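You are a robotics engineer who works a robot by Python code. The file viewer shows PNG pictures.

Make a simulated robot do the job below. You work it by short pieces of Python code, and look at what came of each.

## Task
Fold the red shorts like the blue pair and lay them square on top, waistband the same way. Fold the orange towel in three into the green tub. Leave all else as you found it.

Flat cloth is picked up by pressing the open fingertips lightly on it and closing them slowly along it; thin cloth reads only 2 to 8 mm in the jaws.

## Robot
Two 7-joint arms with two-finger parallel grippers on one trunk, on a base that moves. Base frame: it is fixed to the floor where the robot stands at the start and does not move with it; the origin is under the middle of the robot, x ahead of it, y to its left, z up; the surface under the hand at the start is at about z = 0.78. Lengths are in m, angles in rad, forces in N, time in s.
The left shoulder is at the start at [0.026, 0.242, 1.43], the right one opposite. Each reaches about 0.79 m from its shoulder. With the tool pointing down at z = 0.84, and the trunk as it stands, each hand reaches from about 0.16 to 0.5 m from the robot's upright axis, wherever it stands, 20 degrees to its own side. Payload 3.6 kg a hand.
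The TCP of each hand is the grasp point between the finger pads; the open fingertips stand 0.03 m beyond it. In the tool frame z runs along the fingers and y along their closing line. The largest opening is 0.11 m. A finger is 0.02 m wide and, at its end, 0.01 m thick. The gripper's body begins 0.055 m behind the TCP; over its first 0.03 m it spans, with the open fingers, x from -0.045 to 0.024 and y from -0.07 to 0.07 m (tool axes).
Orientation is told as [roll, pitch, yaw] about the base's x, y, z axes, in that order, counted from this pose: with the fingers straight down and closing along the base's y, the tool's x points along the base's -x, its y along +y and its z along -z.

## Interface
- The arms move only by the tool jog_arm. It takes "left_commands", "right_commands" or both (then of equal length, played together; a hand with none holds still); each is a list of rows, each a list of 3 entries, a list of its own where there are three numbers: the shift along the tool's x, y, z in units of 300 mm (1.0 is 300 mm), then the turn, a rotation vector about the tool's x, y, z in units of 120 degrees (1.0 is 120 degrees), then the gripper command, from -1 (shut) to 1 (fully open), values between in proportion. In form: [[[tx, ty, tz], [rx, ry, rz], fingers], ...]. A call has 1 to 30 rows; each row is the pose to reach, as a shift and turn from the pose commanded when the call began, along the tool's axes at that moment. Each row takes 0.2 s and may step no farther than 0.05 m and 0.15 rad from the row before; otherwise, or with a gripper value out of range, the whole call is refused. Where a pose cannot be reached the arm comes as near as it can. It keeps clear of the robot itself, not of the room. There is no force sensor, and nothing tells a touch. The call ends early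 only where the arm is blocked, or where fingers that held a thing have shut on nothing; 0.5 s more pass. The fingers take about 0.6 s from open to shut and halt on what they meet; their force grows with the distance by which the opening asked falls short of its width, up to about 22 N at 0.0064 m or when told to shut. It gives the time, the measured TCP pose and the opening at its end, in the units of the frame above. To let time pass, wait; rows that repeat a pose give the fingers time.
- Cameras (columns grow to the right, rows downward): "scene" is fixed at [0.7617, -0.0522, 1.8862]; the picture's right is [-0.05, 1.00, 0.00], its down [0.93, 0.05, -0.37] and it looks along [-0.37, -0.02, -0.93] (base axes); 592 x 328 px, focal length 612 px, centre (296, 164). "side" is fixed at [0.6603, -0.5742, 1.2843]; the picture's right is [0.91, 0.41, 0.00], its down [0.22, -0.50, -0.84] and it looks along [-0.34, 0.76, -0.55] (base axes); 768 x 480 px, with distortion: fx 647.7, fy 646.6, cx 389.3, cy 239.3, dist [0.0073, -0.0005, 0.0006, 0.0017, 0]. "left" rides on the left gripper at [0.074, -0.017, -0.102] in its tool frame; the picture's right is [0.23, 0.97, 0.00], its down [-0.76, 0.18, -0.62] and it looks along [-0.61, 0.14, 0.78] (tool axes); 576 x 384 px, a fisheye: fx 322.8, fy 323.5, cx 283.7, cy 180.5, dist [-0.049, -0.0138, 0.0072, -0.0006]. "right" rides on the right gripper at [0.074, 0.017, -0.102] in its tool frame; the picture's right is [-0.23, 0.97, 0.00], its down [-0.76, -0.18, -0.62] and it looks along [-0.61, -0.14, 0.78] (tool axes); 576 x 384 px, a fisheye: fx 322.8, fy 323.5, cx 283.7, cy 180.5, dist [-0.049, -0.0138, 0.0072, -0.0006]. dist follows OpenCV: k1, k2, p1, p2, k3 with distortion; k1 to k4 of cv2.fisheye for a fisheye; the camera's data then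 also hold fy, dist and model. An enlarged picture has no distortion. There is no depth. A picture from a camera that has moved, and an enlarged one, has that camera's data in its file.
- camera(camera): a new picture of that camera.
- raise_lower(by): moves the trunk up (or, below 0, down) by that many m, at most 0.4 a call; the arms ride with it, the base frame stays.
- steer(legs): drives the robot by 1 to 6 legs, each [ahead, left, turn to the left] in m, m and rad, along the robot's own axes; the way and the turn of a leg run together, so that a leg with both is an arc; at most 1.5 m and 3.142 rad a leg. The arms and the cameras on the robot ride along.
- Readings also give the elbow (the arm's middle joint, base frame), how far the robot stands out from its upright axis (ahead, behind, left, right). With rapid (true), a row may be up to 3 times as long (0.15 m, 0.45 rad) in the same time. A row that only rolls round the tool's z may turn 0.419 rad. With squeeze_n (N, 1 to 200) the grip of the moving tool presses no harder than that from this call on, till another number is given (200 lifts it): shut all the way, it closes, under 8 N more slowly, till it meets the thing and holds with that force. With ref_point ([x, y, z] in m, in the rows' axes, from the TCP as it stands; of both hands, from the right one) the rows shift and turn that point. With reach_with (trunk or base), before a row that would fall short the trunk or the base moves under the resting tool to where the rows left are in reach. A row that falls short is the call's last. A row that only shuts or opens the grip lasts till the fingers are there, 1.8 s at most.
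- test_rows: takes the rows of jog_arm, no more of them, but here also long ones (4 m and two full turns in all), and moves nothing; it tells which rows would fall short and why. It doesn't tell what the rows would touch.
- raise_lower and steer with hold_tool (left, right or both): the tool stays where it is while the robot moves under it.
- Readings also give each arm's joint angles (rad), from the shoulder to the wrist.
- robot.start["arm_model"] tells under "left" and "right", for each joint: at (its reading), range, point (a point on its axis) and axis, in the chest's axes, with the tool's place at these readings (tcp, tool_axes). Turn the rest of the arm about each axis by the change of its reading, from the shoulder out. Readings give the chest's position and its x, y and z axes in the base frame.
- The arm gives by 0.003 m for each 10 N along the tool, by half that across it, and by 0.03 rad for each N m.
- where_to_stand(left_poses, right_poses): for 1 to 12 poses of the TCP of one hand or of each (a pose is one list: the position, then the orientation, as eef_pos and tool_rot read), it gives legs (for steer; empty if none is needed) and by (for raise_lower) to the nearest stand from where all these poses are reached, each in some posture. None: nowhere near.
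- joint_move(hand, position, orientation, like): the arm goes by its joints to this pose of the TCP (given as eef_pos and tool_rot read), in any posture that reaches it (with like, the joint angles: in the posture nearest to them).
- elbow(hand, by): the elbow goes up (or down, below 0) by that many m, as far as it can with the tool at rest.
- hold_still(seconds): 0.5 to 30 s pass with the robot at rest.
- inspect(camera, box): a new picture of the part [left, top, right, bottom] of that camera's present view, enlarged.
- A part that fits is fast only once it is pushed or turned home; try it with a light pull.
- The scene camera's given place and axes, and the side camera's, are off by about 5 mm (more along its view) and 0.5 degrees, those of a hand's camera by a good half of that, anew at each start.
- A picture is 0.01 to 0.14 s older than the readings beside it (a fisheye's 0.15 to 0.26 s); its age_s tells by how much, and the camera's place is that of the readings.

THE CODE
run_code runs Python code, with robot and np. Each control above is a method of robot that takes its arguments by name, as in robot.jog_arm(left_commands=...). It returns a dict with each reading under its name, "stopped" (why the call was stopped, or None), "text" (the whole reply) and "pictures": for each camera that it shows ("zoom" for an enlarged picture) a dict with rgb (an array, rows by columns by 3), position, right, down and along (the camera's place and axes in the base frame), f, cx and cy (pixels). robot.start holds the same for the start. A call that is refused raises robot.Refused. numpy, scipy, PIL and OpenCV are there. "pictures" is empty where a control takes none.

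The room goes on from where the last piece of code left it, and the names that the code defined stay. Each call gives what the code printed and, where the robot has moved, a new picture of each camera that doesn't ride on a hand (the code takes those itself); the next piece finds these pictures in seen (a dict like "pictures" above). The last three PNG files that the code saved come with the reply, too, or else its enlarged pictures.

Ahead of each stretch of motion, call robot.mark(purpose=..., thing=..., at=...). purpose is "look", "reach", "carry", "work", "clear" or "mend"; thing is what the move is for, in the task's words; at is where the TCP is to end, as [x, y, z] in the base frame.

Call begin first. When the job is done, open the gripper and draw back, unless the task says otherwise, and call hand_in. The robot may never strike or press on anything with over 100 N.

Request:
begin()

```text
The code runs in /workdir/runs/start0.
time_s: 0.0
left_eef_pos: [0.398, 0.095, 0.9499]
left_tool_rot: [-0.009, 0.003, -0.005]
left_finger_gap: 0.1101
left_joint angles: [0.26, -0.113, -0.337, 1.417, 0.688, -2.075, 1.051]
left_elbow: [0.127, 0.197, 1.137]
right_eef_pos: [0.4665, -0.2402, 1.0572]
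right_tool_rot: [0.007, -0.007, 0.002]
right_finger_gap: 0.1101
right_joint angles: [0.496, -0.215, 0.25, 1.518, 1.845, 2.498, 1.913]
right_elbow: [0.192, -0.1818, 1.1708]
trunk travel left (down, up): [-0.544, 0.219]
robot x, y, heading: [0.0027, -0.0013, -0.002]
stands out: [0.52, 0.27, 0.3, 0.31]
chest position: [0.0064, -0.0, 1.4304]
chest axes: [[0.9999, 0.0, -0.0165], [0.0, 1.0, 0.0], [0.0165, 0.0, 0.9999]]
at 0 s; pictures: scene, side
```

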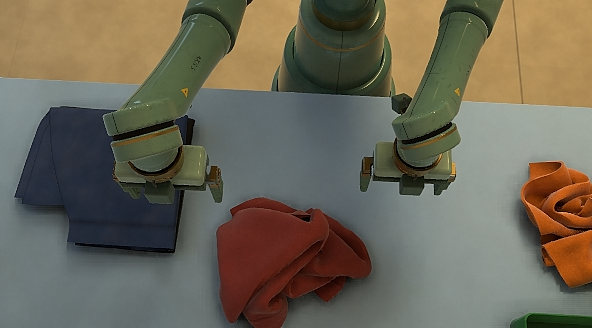

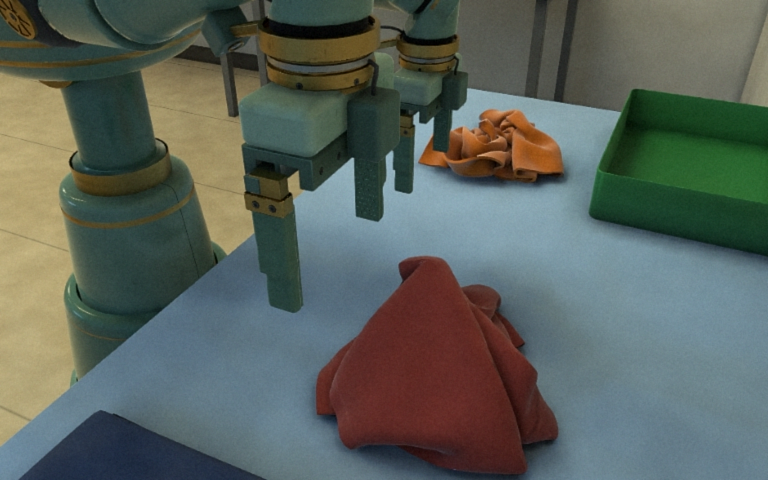

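```python
import json
from PIL import Image
import cv2
print(robot.start.keys())
for k,v in robot.start.items():
    if k not in('pictures','text'): print(k, v)
for k,v in robot.start['pictures'].items():
    print(k,{a:b for a,b in v.items() if a!='rgb'})
P={}
for c in ['left','right','scene']:
    r=robot.camera(camera=c)
    P[c]=r['pictures'][c]
    print(c,{a:b for a,b in P[c].items() if a!='rgb'})
    Image.fromarray(P[c]['rgb']).resize((P[c]['rgb'].shape[1]*2,P[c]['rgb'].shape[0]*2),Image.LANCZOS).save(f'{c}.png')
```

```text
dict_keys(['stopped', 'text', 'time_s', 'left_eef_pos', 'left_tool_rot', 'left_finger_gap', 'left_joint angles', 'left_elbow', 'right_eef_pos', 'right_tool_rot', 'right_finger_gap', 'right_joint angles', 'right_elbow', 'trunk travel left (down, up)', 'robot x, y, heading', 'stands out', 'chest position', 'chest axes', 'pictures', 'arm_model'])
stopped None
time_s 0.0
left_eef_pos [0.398, 0.095, 0.9499]
left_tool_rot [-0.009, 0.003, -0.005]
left_finger_gap 0.1101
left_joint angles [0.26, -0.113, -0.337, 1.417, 0.688, -2.075, 1.051]
left_elbow [0.127, 0.197, 1.137]
right_eef_pos [0.4665, -0.2402, 1.0572]
right_tool_rot [0.007, -0.007, 0.002]
right_finger_gap 0.1101
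right_joint angles [0.496, -0.215, 0.25, 1.518, 1.845, 2.498, 1.913]
right_elbow [0.192, -0.1818, 1.1708]
trunk travel left (down, up) [-0.544, 0.219]
robot x, y, heading [0.0027, -0.0013, -0.002]
stands out [0.52, 0.27, 0.3, 0.31]
chest position [0.0064, -0.0, 1.4304]
chest axes [[0.9999, 0.0, -0.0165], [0.0, 1.0, 0.0], [0.0165, 0.0, 0.9999]]
arm_model {'left': {'at': [0.25936, -0.11345, -0.3372, 1.41651, 0.68818, -2.07607, 1.05051], 'range': [[-1.15192, 2.96706], [-0.40143, 2.56563], [-2.56563, 2.56563], [0.03491, 2.51327], [-2.86234, 2.86234], [-2.86234, 2.86234], [-3.00197, 3.00197]], 'point': [[0.0195, 0.1737, 0.0002], [0.0195, 0.2418, 0.0002], [0.0434, 0.2312, -0.0896], [0.1254, 0.1968, -0.2912], [0.2145, 0.1635, -0.3084], [0.3968, 0.0965, -0.2834], [0.3975, 0.0961, -0.3384]], 'axis': [[0.0, -1.0, 0.0], [0.9665, 0.0, 0.2568], [-0.2552, 0.1133, 0.9602], [-0.3471, -0.9376, 0.0183], [-0.9309, 0.3422, -0.1276], [-0.7602, -0.4222, 0.4938], [-0.013, 0.0082, 0.9999]], 'slides': [False, False, False, False, False, False, False], 'tcp': [0.3993, 0.0949, -0.4734], 'tool_axes': [[-0.9999, 0.0055, -0.013], [0.0056, 1.0, -0.0081], [0.013, -0.0082, -0.9999]]}, 'right': {'at': [0.49515, -0.21555, 0.24923, 1.51844, 1.84394, 2.49774, 1.91253], 'range': [[-1.15192, 2.96706], [-0.40143, 2.56563], [-2.56563, 2.56563], [0.03491, 2.51327], [-2.86234, 2.86234], [-2.86234, 2.86234], [-3.00197, 3.00197]], 'point': [[0.0195, -0.1736, 0.0003], [0.0195, -0.2417, 0.0003], [0.063, -0.2216, -0.0802], [0.19, -0.182, -0.2558], [0.2852, -0.1965, -0.2474], [0.4616, -0.2415, -0.1752], [0.4628, -0.2411, -0.2302]], 'axis': [[0.0, -1.0, 0.0], [-0.8797, 0.0, -0.4755], [0.4645, 0.2138, -0.8594], [-0.1185, -0.9467, -0.2996], [0.9007, -0.2295, 0.3689], [0.8267, 0.2949, -0.4791], [0.0232, 0.0069, -0.9997]],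 'slides': [False, False, False, False, False, False, False], 'tcp': [0.466, -0.2402, -0.3651], 'tool_axes': [[-0.9997, -0.0015, -0.0232], [-0.0017, 1.0, 0.0069], [0.0232, 0.0069, -0.9997]]}}
scene {'position': array([ 0.7617, -0.0522,  1.8862]), 'right': array([-0.0501,  0.9987,  0.    ]), 'down': array([ 0.9269,  0.0465, -0.3724]), 'along': array([-0.3719, -0.0187, -0.9281]), 'f': 612.1, 'cx': 296.0, 'cy': 164.0, 'age_s': 0.069}
right {'position': array([ 0.392 , -0.2239,  1.1592]), 'right': array([0.2265, 0.974 , 0.008 ]), 'down': array([ 0.7577, -0.1813,  0.6269]), 'along': array([ 0.6121, -0.136 , -0.7791]), 'f': 322.8, 'cx': 283.7, 'cy': 180.5, 'fy': 323.5, 'dist': array([-0.049 , -0.0138,  0.0072, -0.0006]), 'model': 'fisheye', 'age_s': 0.215}
left {'position': array([0.3245, 0.0794, 1.0526]), 'right': array([-0.221 ,  0.9753, -0.0075]), 'down': array([0.7651, 0.1781, 0.6188]), 'along': array([ 0.6048,  0.131 , -0.7855]), 'f': 322.8, 'cx': 283.7, 'cy': 180.5, 'fy': 323.5, 'dist': array([-0.049 , -0.0138,  0.0072, -0.0006]), 'model': 'fisheye', 'age_s': 0.203}
side {'position': array([ 0.6603, -0.5742,  1.2843]), 'right': array([0.9131, 0.4078, 0.    ]), 'down': array([ 0.2231, -0.4995, -0.8371]), 'along': array([-0.3414,  0.7643, -0.5471]), 'f': 647.7, 'cx': 389.3, 'cy': 239.3, 'fy': 646.6, 'dist': array([ 0.0073, -0.0005,  0.0006,  0.0017,  0.    ]), 'model': 'radial', 'age_s': 0.095}
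left {'position': array([0.3245, 0.0794, 1.0526]), 'right': array([-0.221 ,  0.9753, -0.0075]), 'down': array([0.7651, 0.1781, 0.6188]), 'along': array([ 0.6048,  0.131 , -0.7855]), 'f': 322.8, 'cx': 283.7, 'cy': 180.5, 'fy': 323.5, 'dist': array([-0.049 , -0.0138,  0.0072, -0.0006]), 'model': 'fisheye', 'age_s': 0.203}
right {'position': array([ 0.392 , -0.2239,  1.1592]), 'right': array([0.2265, 0.974 , 0.008 ]), 'down': array([ 0.7577, -0.1813,  0.6269]), 'along': array([ 0.6121, -0.136 , -0.7791]), 'f': 322.8, 'cx': 283.7, 'cy': 180.5, 'fy': 323.5, 'dist': array([-0.049 , -0.0138,  0.0072, -0.0006]), 'model': 'fisheye', 'age_s': 0.215}
scene {'position': array([ 0.7617, -0.0522,  1.8862]), 'right': array([-0.0501,  0.9987,  0.    ]), 'down': array([ 0.9269,  0.0465, -0.3724]), 'along': array([-0.3719, -0.0187, -0.9281]), 'f': 612.1, 'cx': 296.0, 'cy': 164.0, 'age_s': 0.069}
at 0 s; pictures: left.png, right.png, scene.png
```

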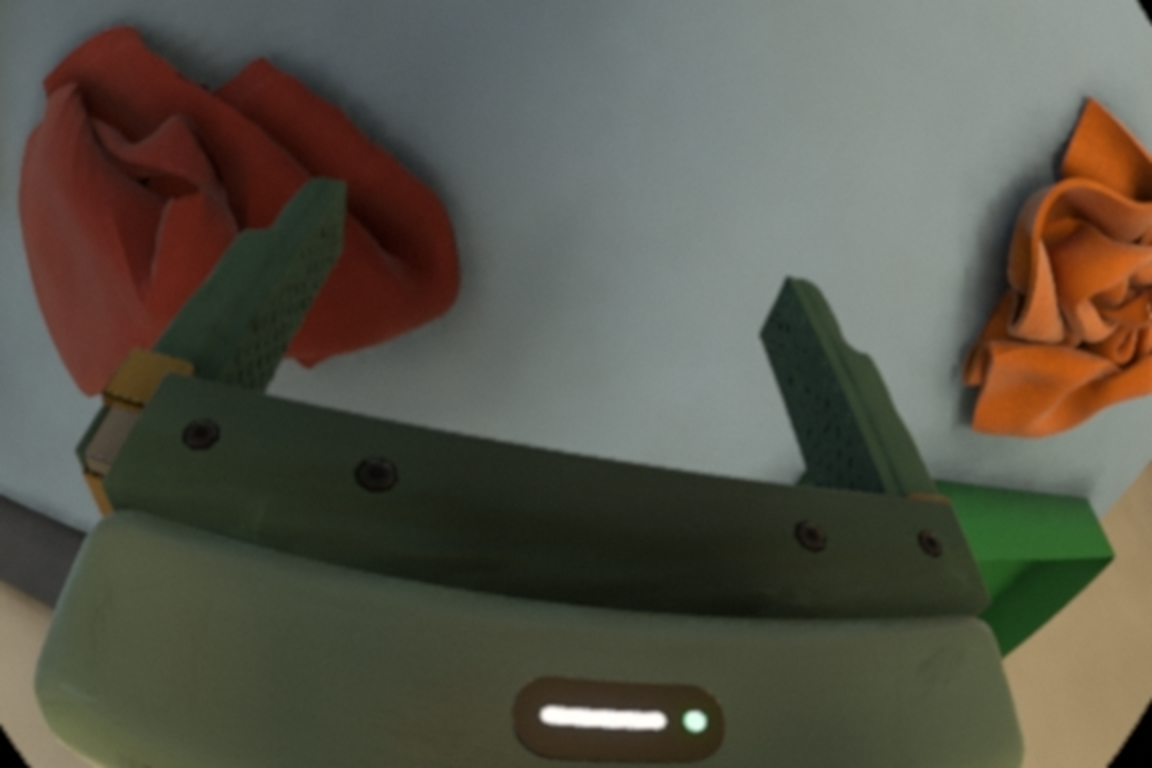

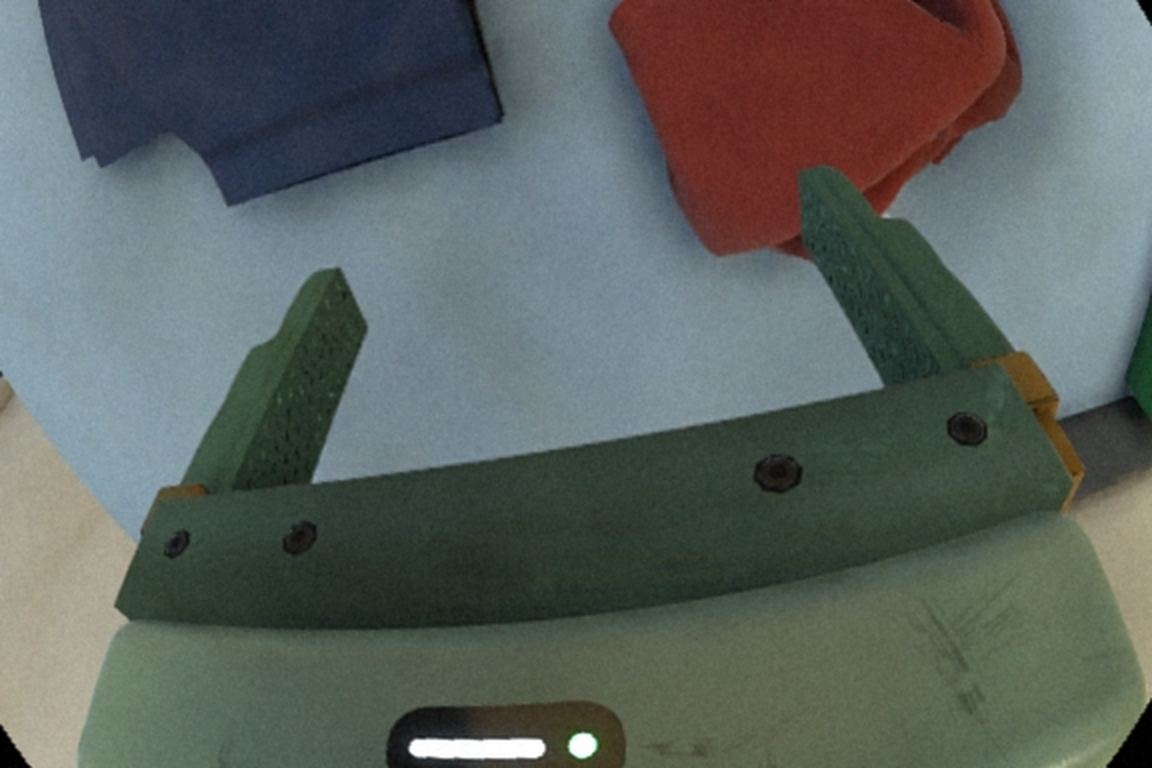

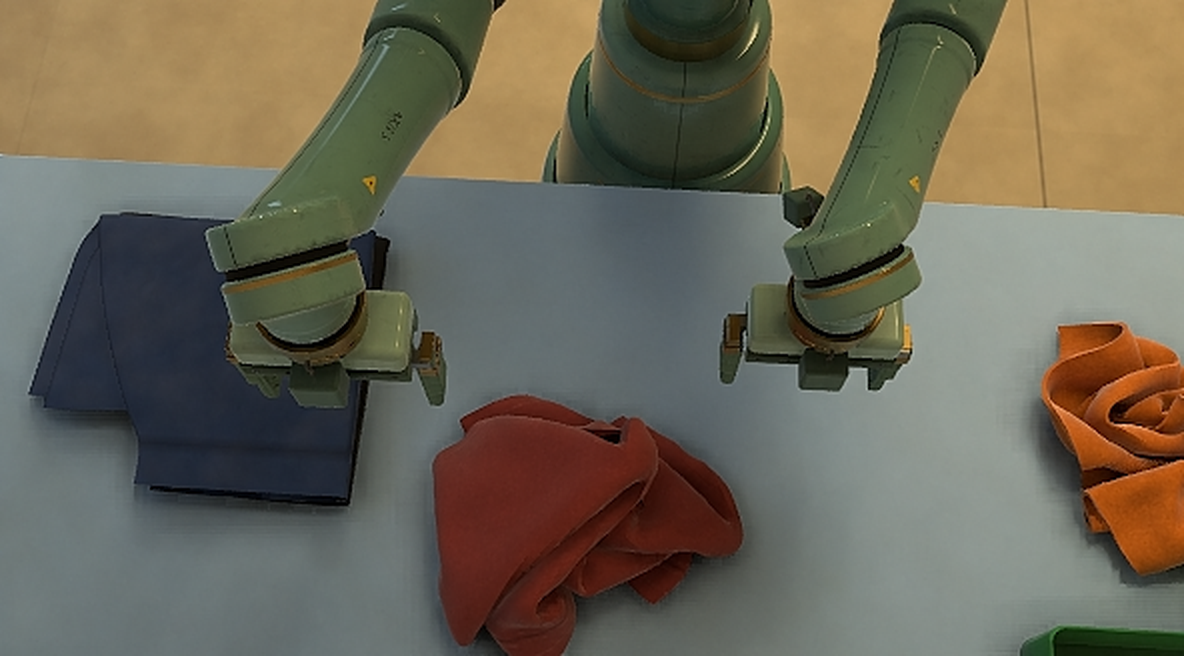

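```python
def proj(p,X):
    X=np.asarray(X,float); d=X-p['position']
    x=d@p['right']; y=d@p['down']; z=d@p['along']
    fx=p['f']; fy=p.get('fy',fx); m=p.get('model')
    if m=='fisheye':
        r=np.hypot(x,y); th=np.arctan2(r,z); k=p['dist']
        td=th*(1+k[0]*th**2+k[1]*th**4+k[2]*th**6+k[3]*th**8)
        s=td/np.maximum(r,1e-9); u=x*s; v=y*s
    else:
        u=x/z; v=y/z
        if m=='radial':
            k=p['dist']; r2=u*u+v*v; c=1+k[0]*r2+k[1]*r2**2+k[4]*r2**3
            u,v=u*c+2*k[2]*u*v+k[3]*(r2+2*u*u), v*c+k[2]*(r2+2*v*v)+2*k[3]*u*v
    return np.stack([u*fx+p['cx'],v*fy+p['cy']],-1)
def ray(p,u,v):
    fx=p['f']; fy=p.get('fy',fx); m=p.get('model')
    a=(u-p['cx'])/fx; b=(v-p['cy'])/fy
    if m=='fisheye':
        td=np.hypot(a,b); th=td; k=p['dist']
        for _ in range(30):
            th=td/(1+k[0]*th**2+k[1]*th**4+k[2]*th**6+k[3]*th**8)
        s=np.sin(th)/max(td,1e-9); d=np.array([a*s,b*s,np.cos(th)])
    else:
        if m=='radial':
            q=cv2.undistortPoints(np.array([[[a,b]]],float),np.eye(3),np.array(p['dist']))[0,0]; a,b=q
        d=np.array([a,b,1.])
    d=d[0]*p['right']+d[1]*p['down']+d[2]*p['along']
    return d/np.linalg.norm(d)
def hit(p,u,v,z=0.78):
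    d=ray(p,u,v); return p['position']+d*(z-p['position'][2])/d[2]
def tri(*obs):
    A=np.zeros((3,3)); b=np.zeros(3)
    for p,u,v in obs:
        d=ray(p,u,v); M=np.eye(3)-np.outer(d,d); A+=M; b+=M@p['position']
    X=np.linalg.solve(A,b)
    return X,[round(float(np.linalg.norm(np.cross(X-p['position'],ray(p,u,v)))),4) for p,u,v in obs]
def ortho(p,x0,x1,y0,y1,z=0.78,res=0.001,grid=0.05,gain=1.0):
    # picture: right=+y, down=+x
    ys=np.arange(y0,y1,res); xs=np.arange(x0,x1,res)
    Y,X=np.meshgrid(ys,xs); W=np.stack([X,Y,np.full_like(X,z)],-1)
    uv=proj(p,W).astype(np.float32)
    im=cv2.remap(p['rgb'],uv[...,0],uv[...,1],cv2.INTER_CUBIC)
    im=np.clip(im.astype(float)*gain,0,255).astype(np.uint8).copy()
    if grid:
        ov=im.copy()
        for x in np.arange(np.ceil(x0/grid)*grid,x1,grid):
            r=int(round((x-x0)/res)); cv2.line(ov,(0,r),(im.shape[1],r),(255,255,255),1); cv2.putText(im,f'{x:.2f}',(2,r-2),0,0.4,(255,255,0),1);cv2.putText(ov,f'{x:.2f}',(2,r-2),0,0.4,(255,255,0),1)
        for y in np.arange(np.ceil(y0/grid)*grid,y1,grid):
            c=int(round((y-y0)/res)); cv2.line(ov,(c,0),(c,im.shape[0]),(255,255,255),1); cv2.putText(im,f'{y:.2f}',(c+2,12),0,0.4,(255,255,0),1);cv2.putText(ov,f'{y:.2f}',(c+2,12),0,0.4,(255,255,0),1)
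        im=cv2.addWeighted(im,0.75,ov,0.25,0)
    return im
def save(im,name,s=1):
    if s!=1: im=cv2.resize(im,None,fx=s,fy=s,interpolation=cv2.INTER_CUBIC)
    Image.fromarray(im).save(name+'.png')
def gam(im,g=0.7): return (255*(im/255.)**g).astype(np.uint8)
def zoom(cam,box,name=None,g=0.75):
    r=robot.inspect(camera=cam,box=box); z=r['pictures']['zoom']
    if name: save(gam(z['rgb'],g),name)
    return z
zb=zoom('scene',[0,85,215,275],'zb',0.6)
print({a:b for a,b in zb.items() if a!='rgb'},zb['rgb'].shape)
zr=zoom('scene',[200,178,390,328],'zr')
save(ortho(P['scene'],0.1,0.8,-0.7,0.55,res=0.001),'o')
```

```text
{'position': array([ 0.7617, -0.0522,  1.8862]), 'right': array([-0.0501,  0.9987,  0.    ]), 'down': array([ 0.9269,  0.0465, -0.3724]), 'along': array([-0.3719, -0.0187, -0.9281]), 'f': 1056.6, 'cx': 511.0, 'cy': 136.4, 'age_s': 0.069} (328, 592, 3)
at 0 s; pictures: zb.png, zr.png, o.png
```

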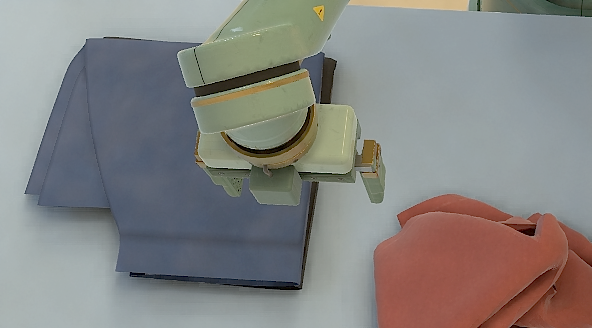

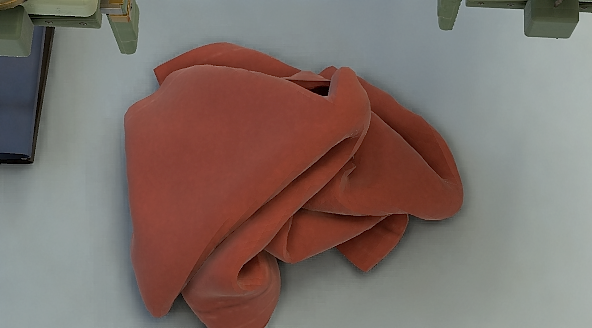

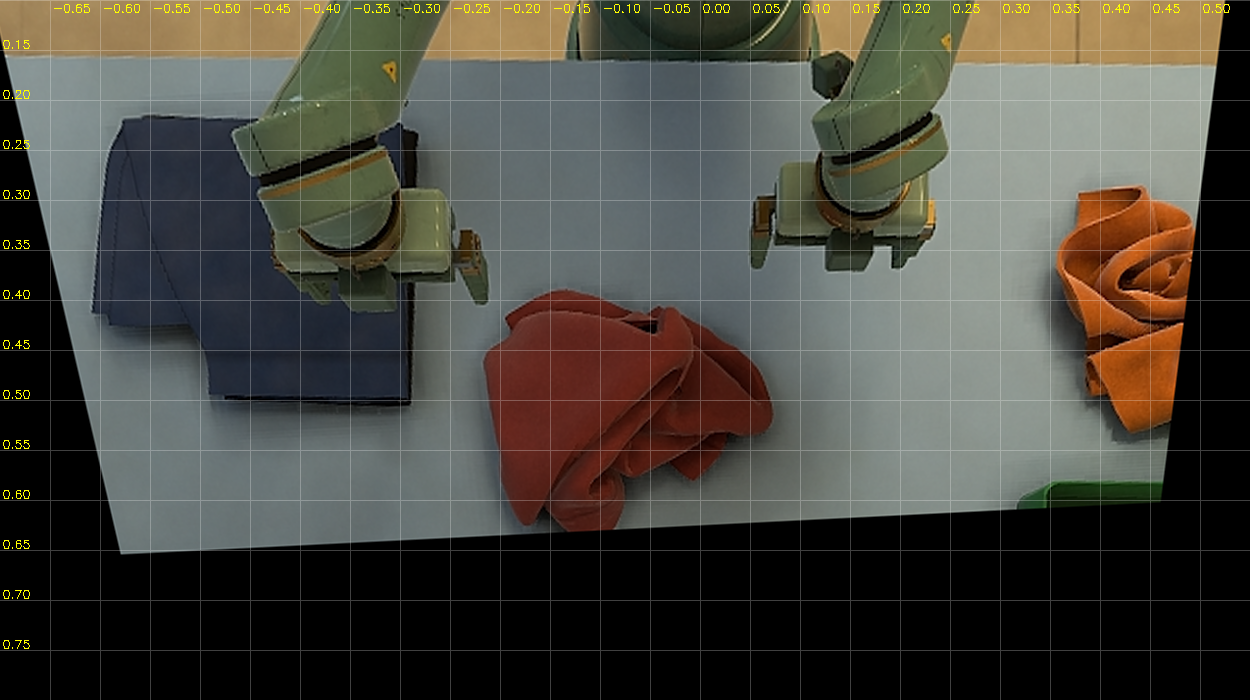

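```python
z1=zoom('scene',[5,95,125,215],None); save(gam(z1['rgb'],0.6),'z1',2)
z2=zoom('scene',[55,195,195,265],None); save(gam(z2['rgb'],0.6),'z2',2)
z3=zoom('right',[0,0,280,130],None); save(gam(z3['rgb'],0.6),'z3',2)
```

```text
at 0 s; pictures: z1.png, z2.png, z3.png
```

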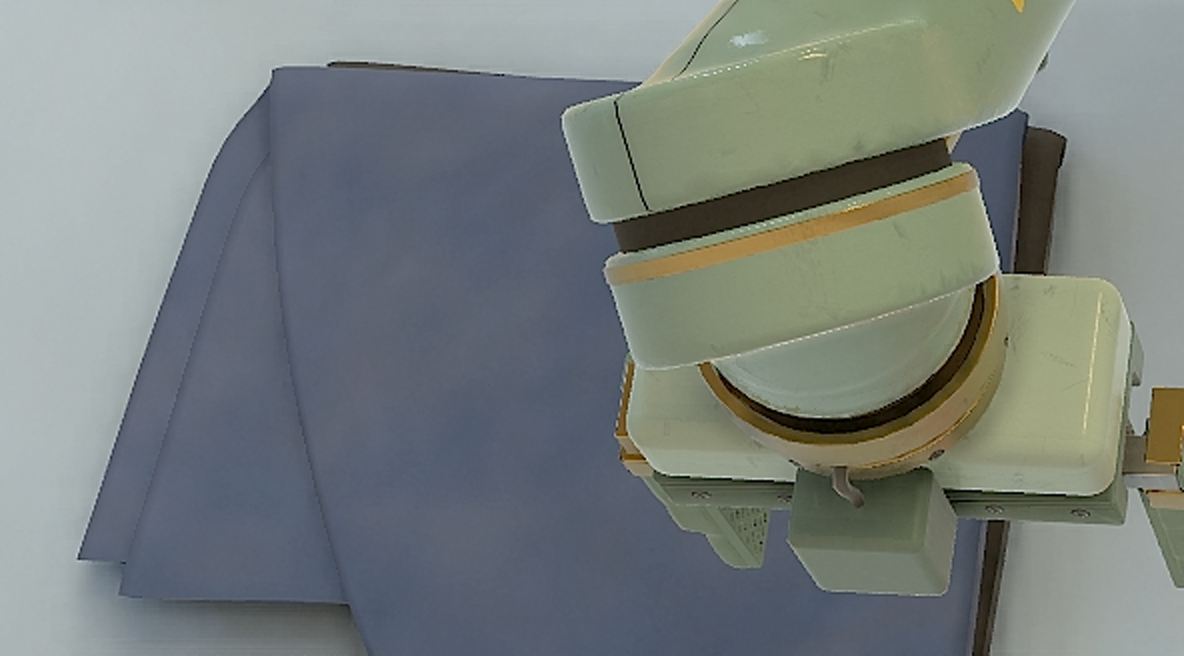

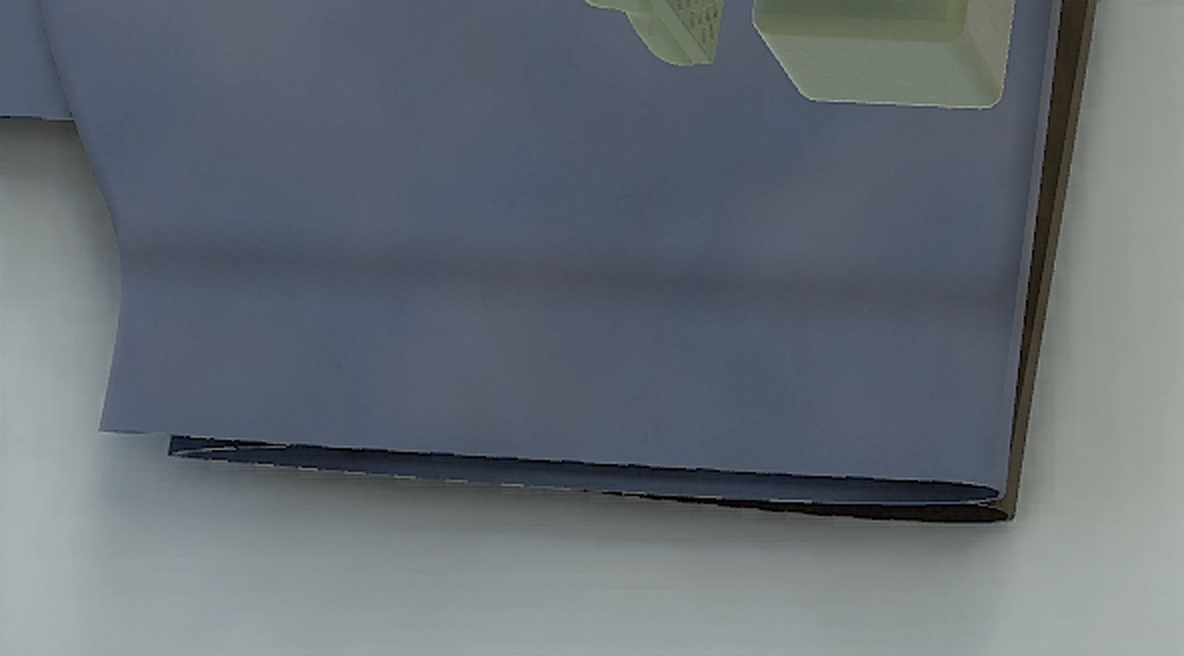

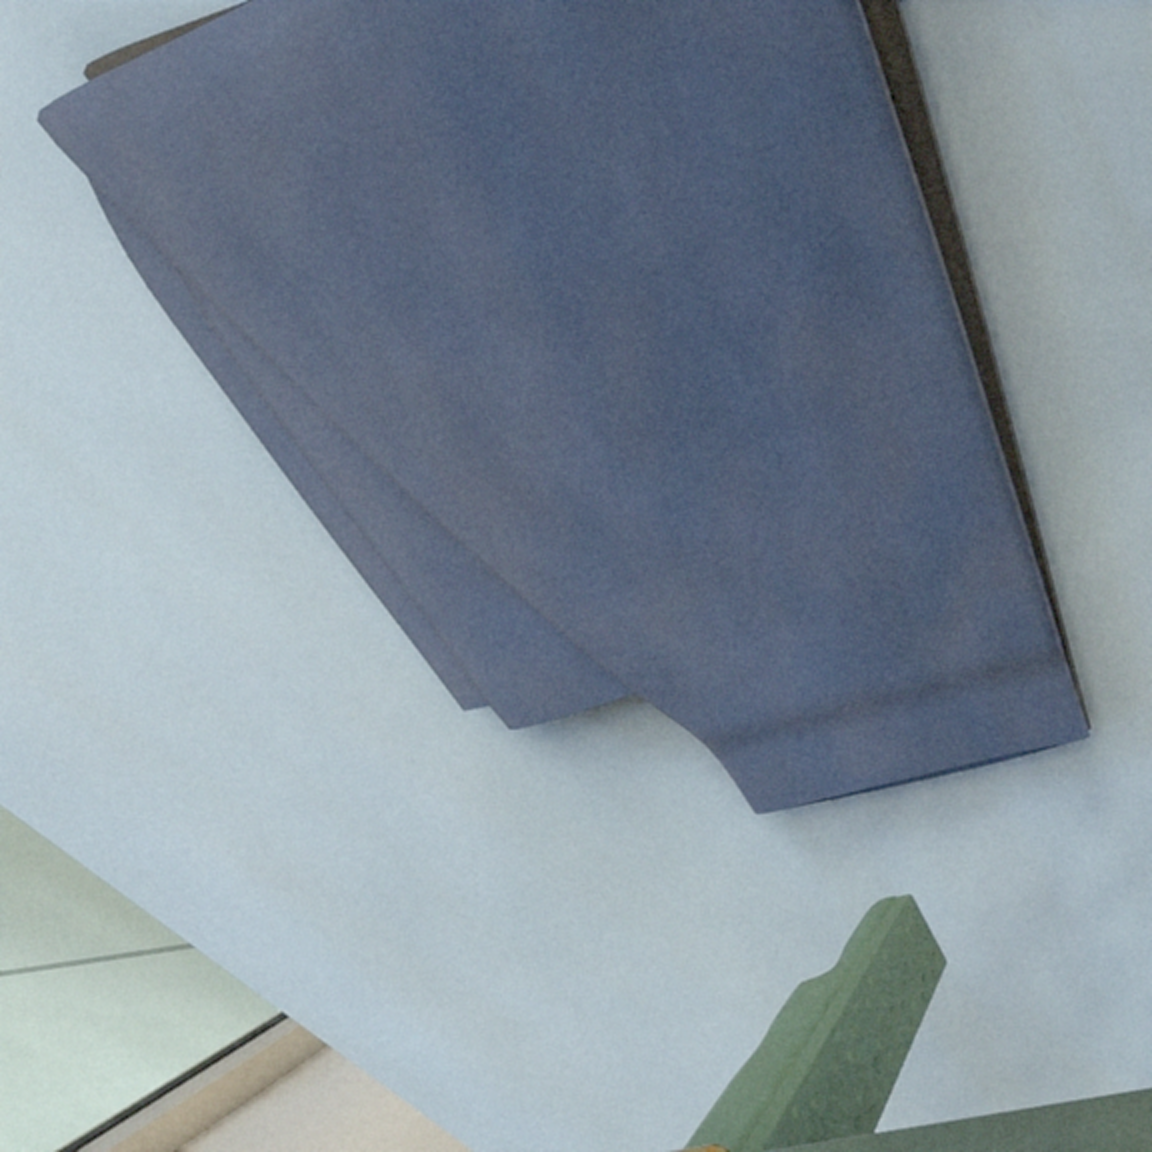

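```python
zs=zoom('scene',[205,190,380,328],None); save(gam(zs['rgb'],0.7),'z1',2.3)
zsd=zoom('side',[290,240,580,480],None); save(gam(zsd['rgb'],0.65),'z2',1.7)
zl=zoom('left',[0,0,240,210],None); save(gam(zl['rgb'],0.6),'z3',2)
```

```text
at 0 s; pictures: z1.png, z2.png, z3.png
```

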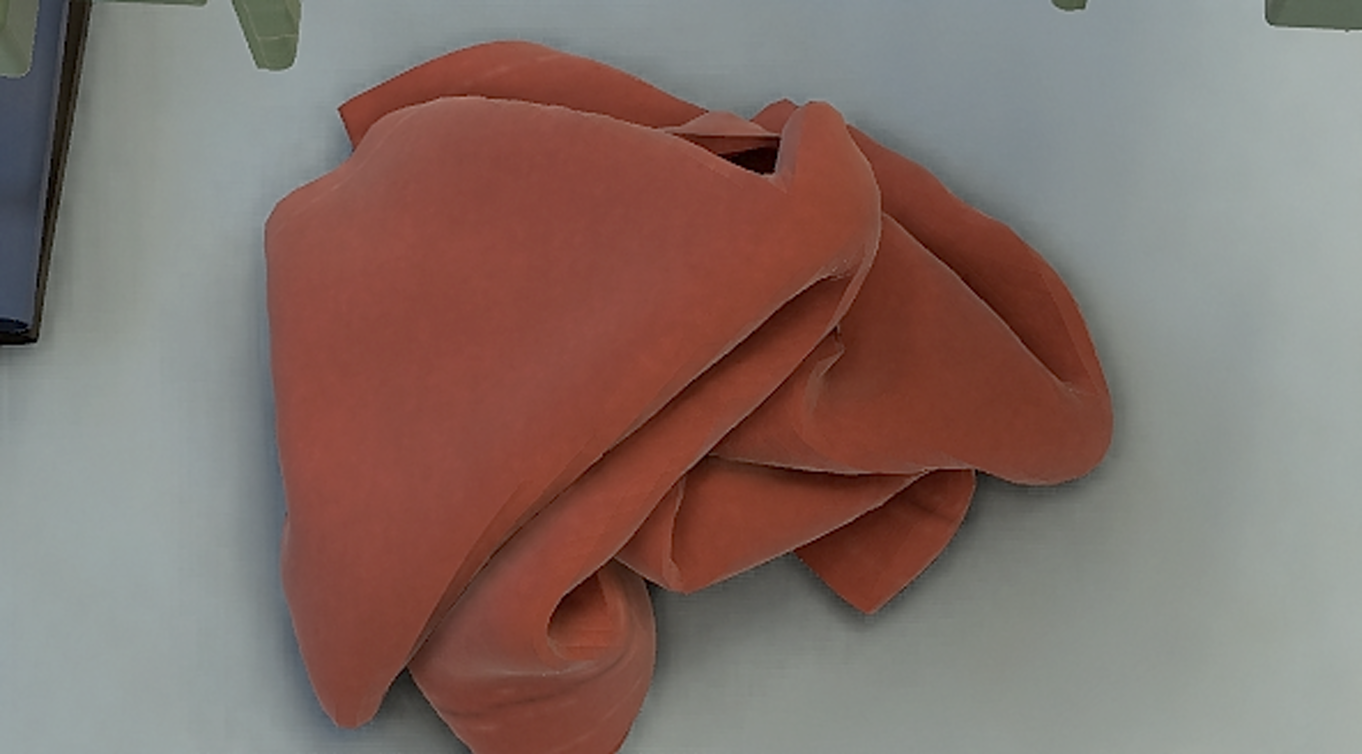

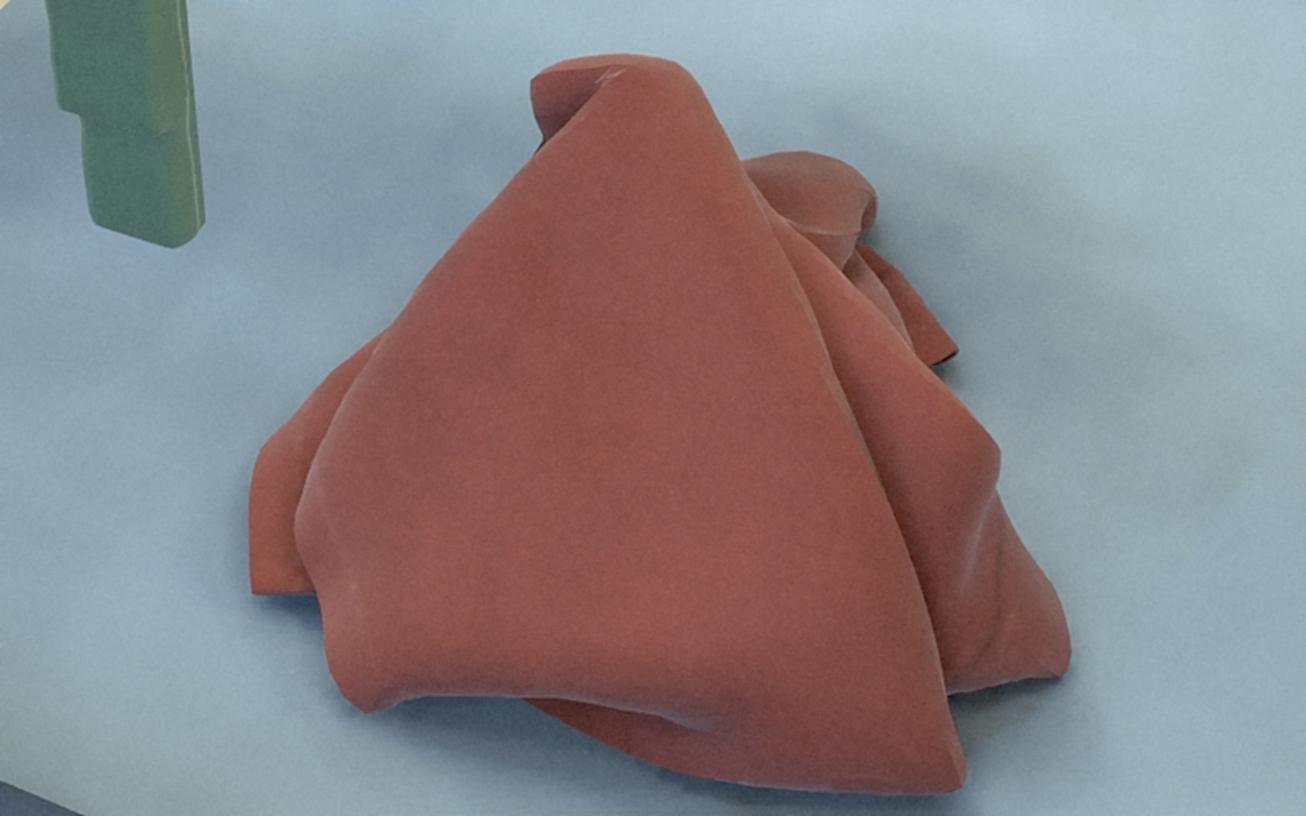

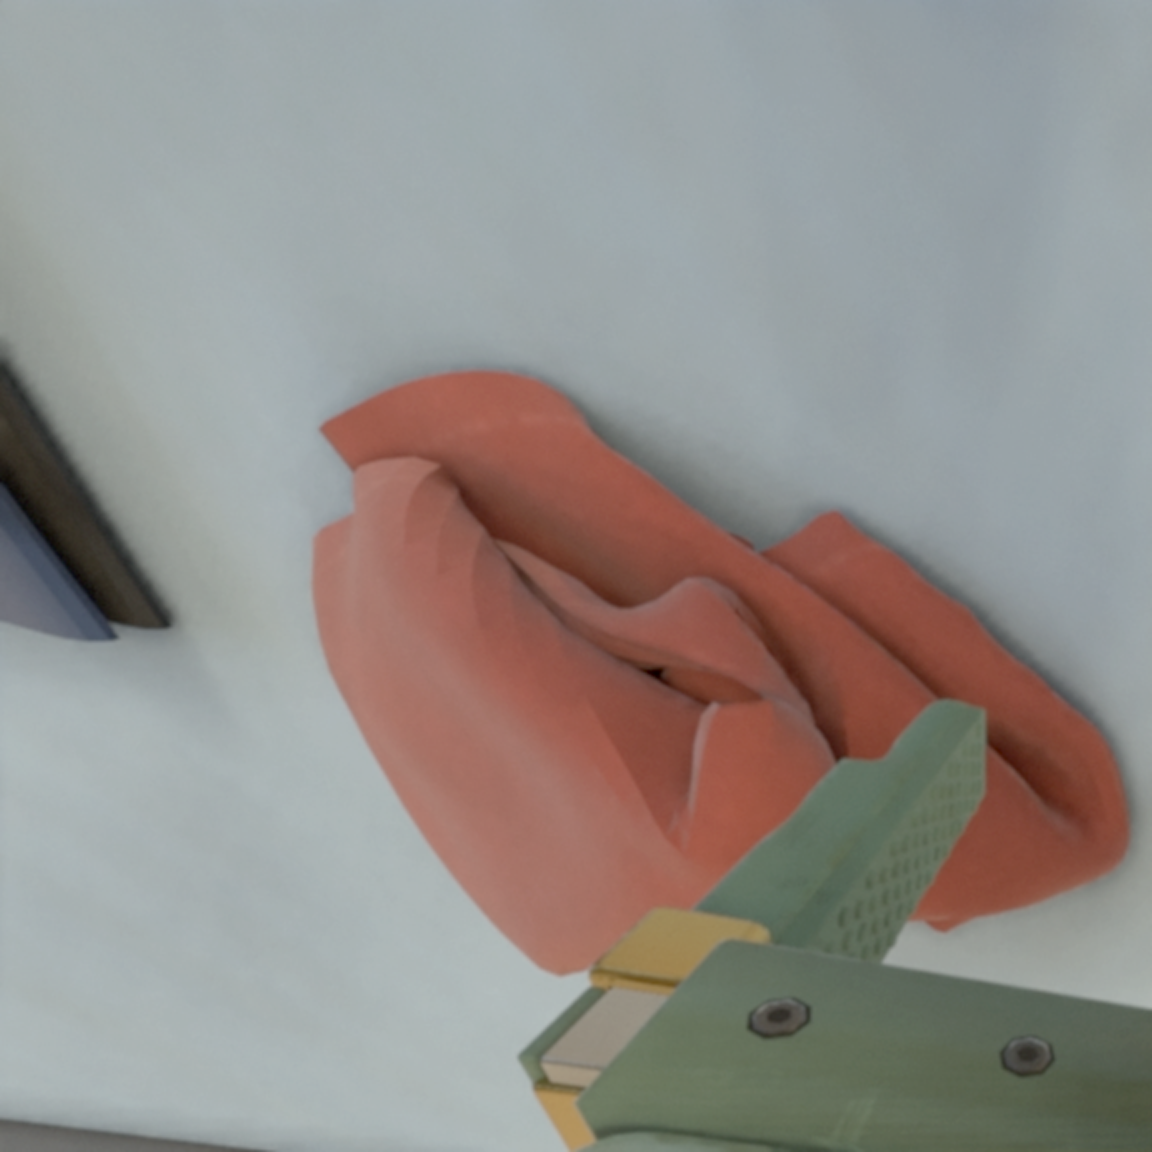

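```python
def zoom2(cam,cx,cy,w,g=0.65,H=520):
    W_,H_={'scene':(592,328),'side':(768,480),'left':(576,384),'right':(576,384)}[cam]
    h=w*H_/W_ if cam in('scene','side') else w
    l=min(max(cx-w/2,0),W_-w); t=min(max(cy-h/2,0),H_-h)
    z=robot.inspect(camera=cam,box=[int(l),int(t),int(l+w),int(t+h)])['pictures']['zoom']
    im=gam(z['rgb'],g); s=H/im.shape[0]
    return z,cv2.resize(im,None,fx=s,fy=s,interpolation=cv2.INTER_CUBIC),s
def mont(ims,name,cols=2):
    h=max(i.shape[0] for i in ims); w=max(i.shape[1] for i in ims)
    rows=(len(ims)+cols-1)//cols
    M=np.zeros((rows*h,cols*w,3),np.uint8)
    for k,i in enumerate(ims): M[(k//cols)*h:(k//cols)*h+i.shape[0],(k%cols)*w:(k%cols)*w+i.shape[1]]=i
    save(M,name)
a=[zoom2('scene',255,215,98,H=440)[1],zoom2('scene',315,220,98,H=440)[1],zoom2('scene',325,285,98,H=440)[1],zoom2('scene',260,302,98,H=440)[1]]
mont(a,'z1')
a=[zoom2('side',345,385,128,H=480)[1],zoom2('side',440,285,128,H=480)[1],zoom2('side',510,330,128,H=480)[1],zoom2('side',520,425,128,H=480)[1]]
mont(a,'z2')
a=[zoom2('right',410,60,210,H=700)[1],zoom2('left',70,50,130,H=700)[1]]
mont(a,'z3')
```

```text
at 0 s; pictures: z1.png, z2.png, z3.png
```

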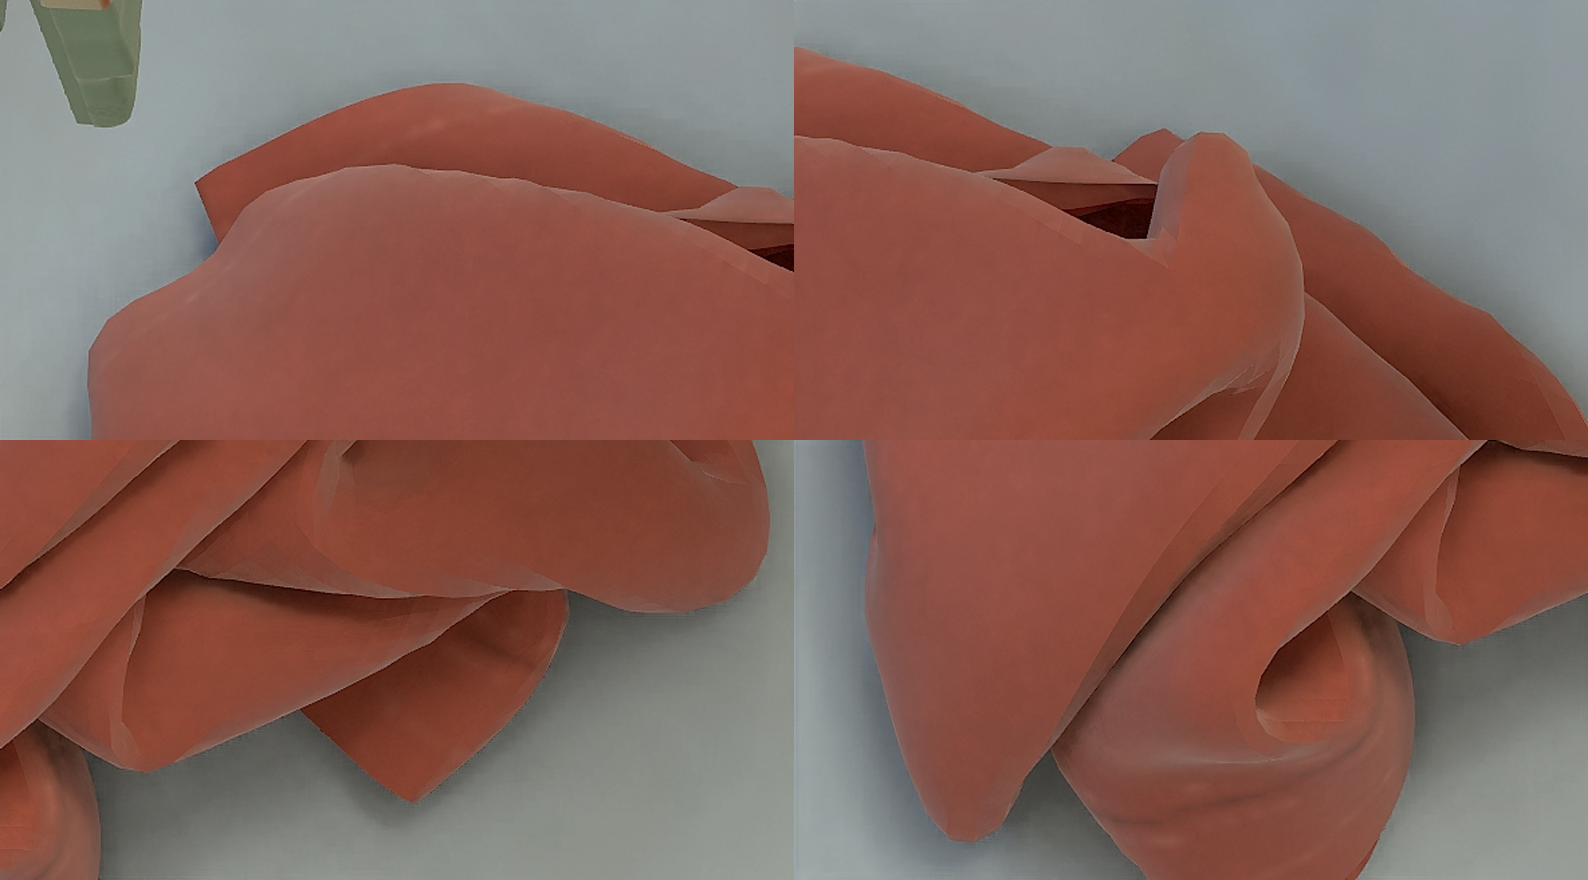

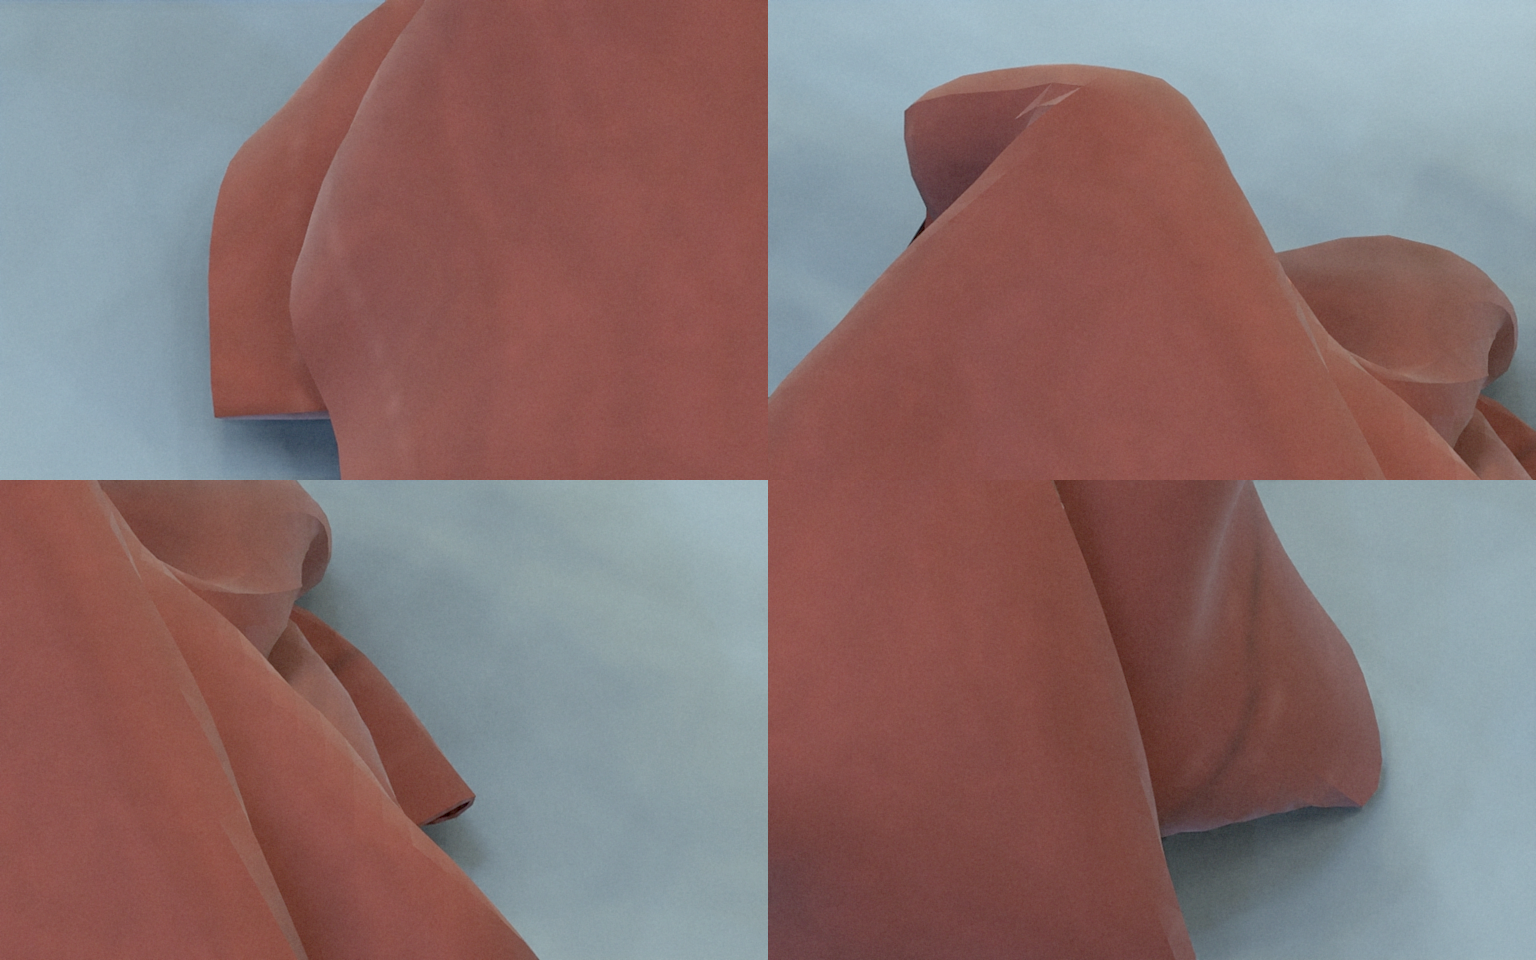

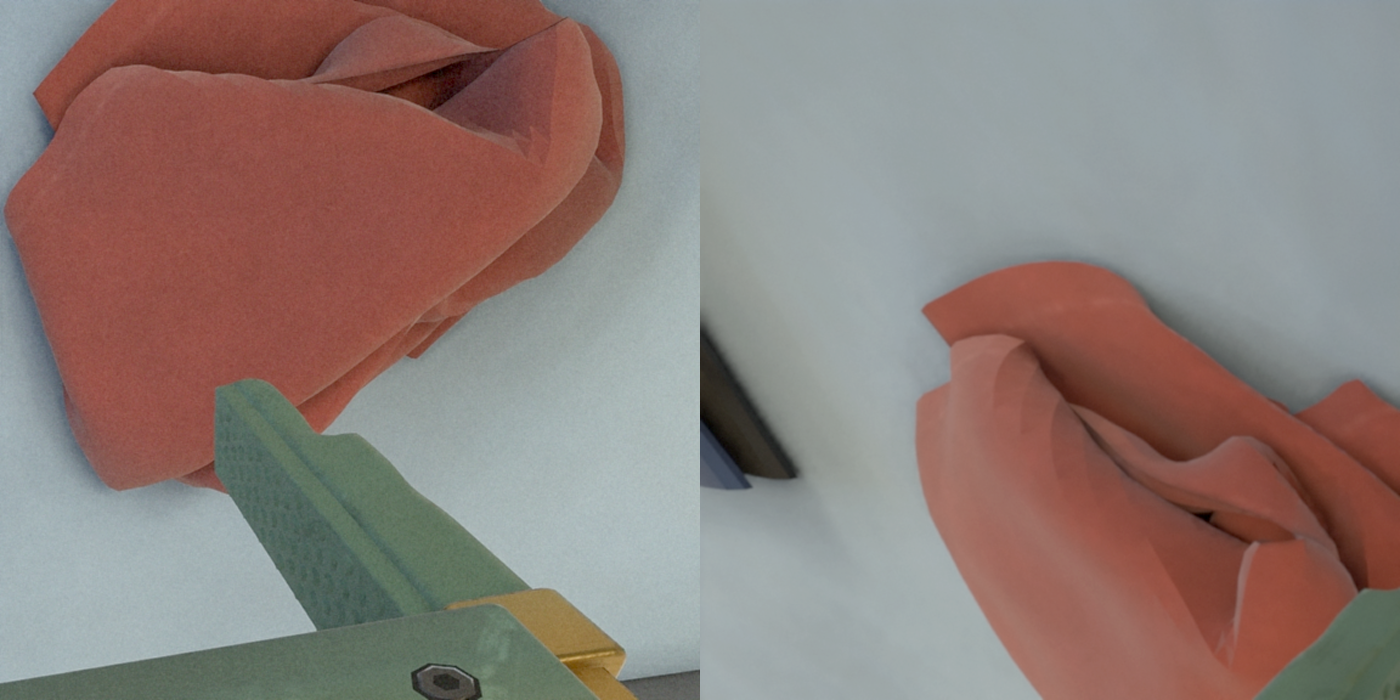

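```python
P['side']=robot.camera(camera='side')['pictures']['side']
zA1,_,s1=zoom2('scene',255,215,98,H=440)
zB1,_,s2=zoom2('scene',325,285,98,H=440)
zA2,_,s3=zoom2('side',345,385,128,H=480)
zB2,_,s4=zoom2('side',510,330,128,H=480)
zR,_,s5=zoom2('right',410,60,210,H=700)
zL,_,s6=zoom2('left',70,50,130,H=700)
print('A',tri((zA1,195/s1,183/s1),(zA2,215/s3,416/s3),(zR,34/s5,93/s5),(zL,221/s6,308/s6)))
print('A',tri((zA1,195/s1,183/s1),(zA2,215/s3,416/s3)))
print('B',tri((zB1,414/s2,362/s2),(zB2,474/s4,317/s4),(zR,418/s5,358/s5)))
print('B',tri((zB1,414/s2,362/s2),(zB2,474/s4,317/s4)))
# blue corners
print('blue waist outer',tri((z2,101/2,432/2),(z3,758/2,812/2)))
print('blue waist centre',tri((z2,1003/2,490/2),(z3,1088/2,735/2)))
print('blue fold outer',tri((z1,273/2,70/2),(z3,39/2,120/2)))
print('blue hem up',tri((z1,120/2,596/2),(z3,514/2,729/2)))
print('blue hem low',tri((z1,78/2,558/2),(z3,465/2,710/2)))
zt=zoom('side',[400,70,768,270],None); save(gam(zt['rgb'],0.7),'z1',1.8)
save(ortho(P['side'],0.1,1.1,-0.5,1.0,res=0.00125,grid=0.1),'o')
save(ortho(P['right'],0.1,1.2,-1.1,0.6,res=0.0015,grid=0.1),'o2')
```

```text
A (array([ 0.41105119, -0.19458642,  0.78335857]), [0.0077, 0.0015, 0.0059, 0.0084])
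A (array([ 0.41516044, -0.19544436,  0.78203085]), [0.0034, 0.0034])
B (array([ 0.57763659, -0.00216604,  0.78184369]), [0.0053, 0.0036, 0.0063])
B (array([ 0.57844672, -0.00571751,  0.78088806]), [0.0029, 0.0029])
blue waist outer (array([ 0.49645365, -0.48925869,  0.78225408]), [0.0003, 0.0003])
blue waist centre (array([ 0.49908777, -0.28855683,  0.78188199]), [0.0025, 0.0025])
blue fold outer (array([ 0.22050171, -0.57461901,  0.78811088]), [0.0041, 0.0041])
blue hem up (array([ 0.42498282, -0.59099136,  0.77957997]), [0.0013, 0.0013])
blue hem low (array([ 0.41106282, -0.60964881,  0.77804815]), [0.0017, 0.0017])
at 0 s; pictures: z1.png, o.png, o2.png
```

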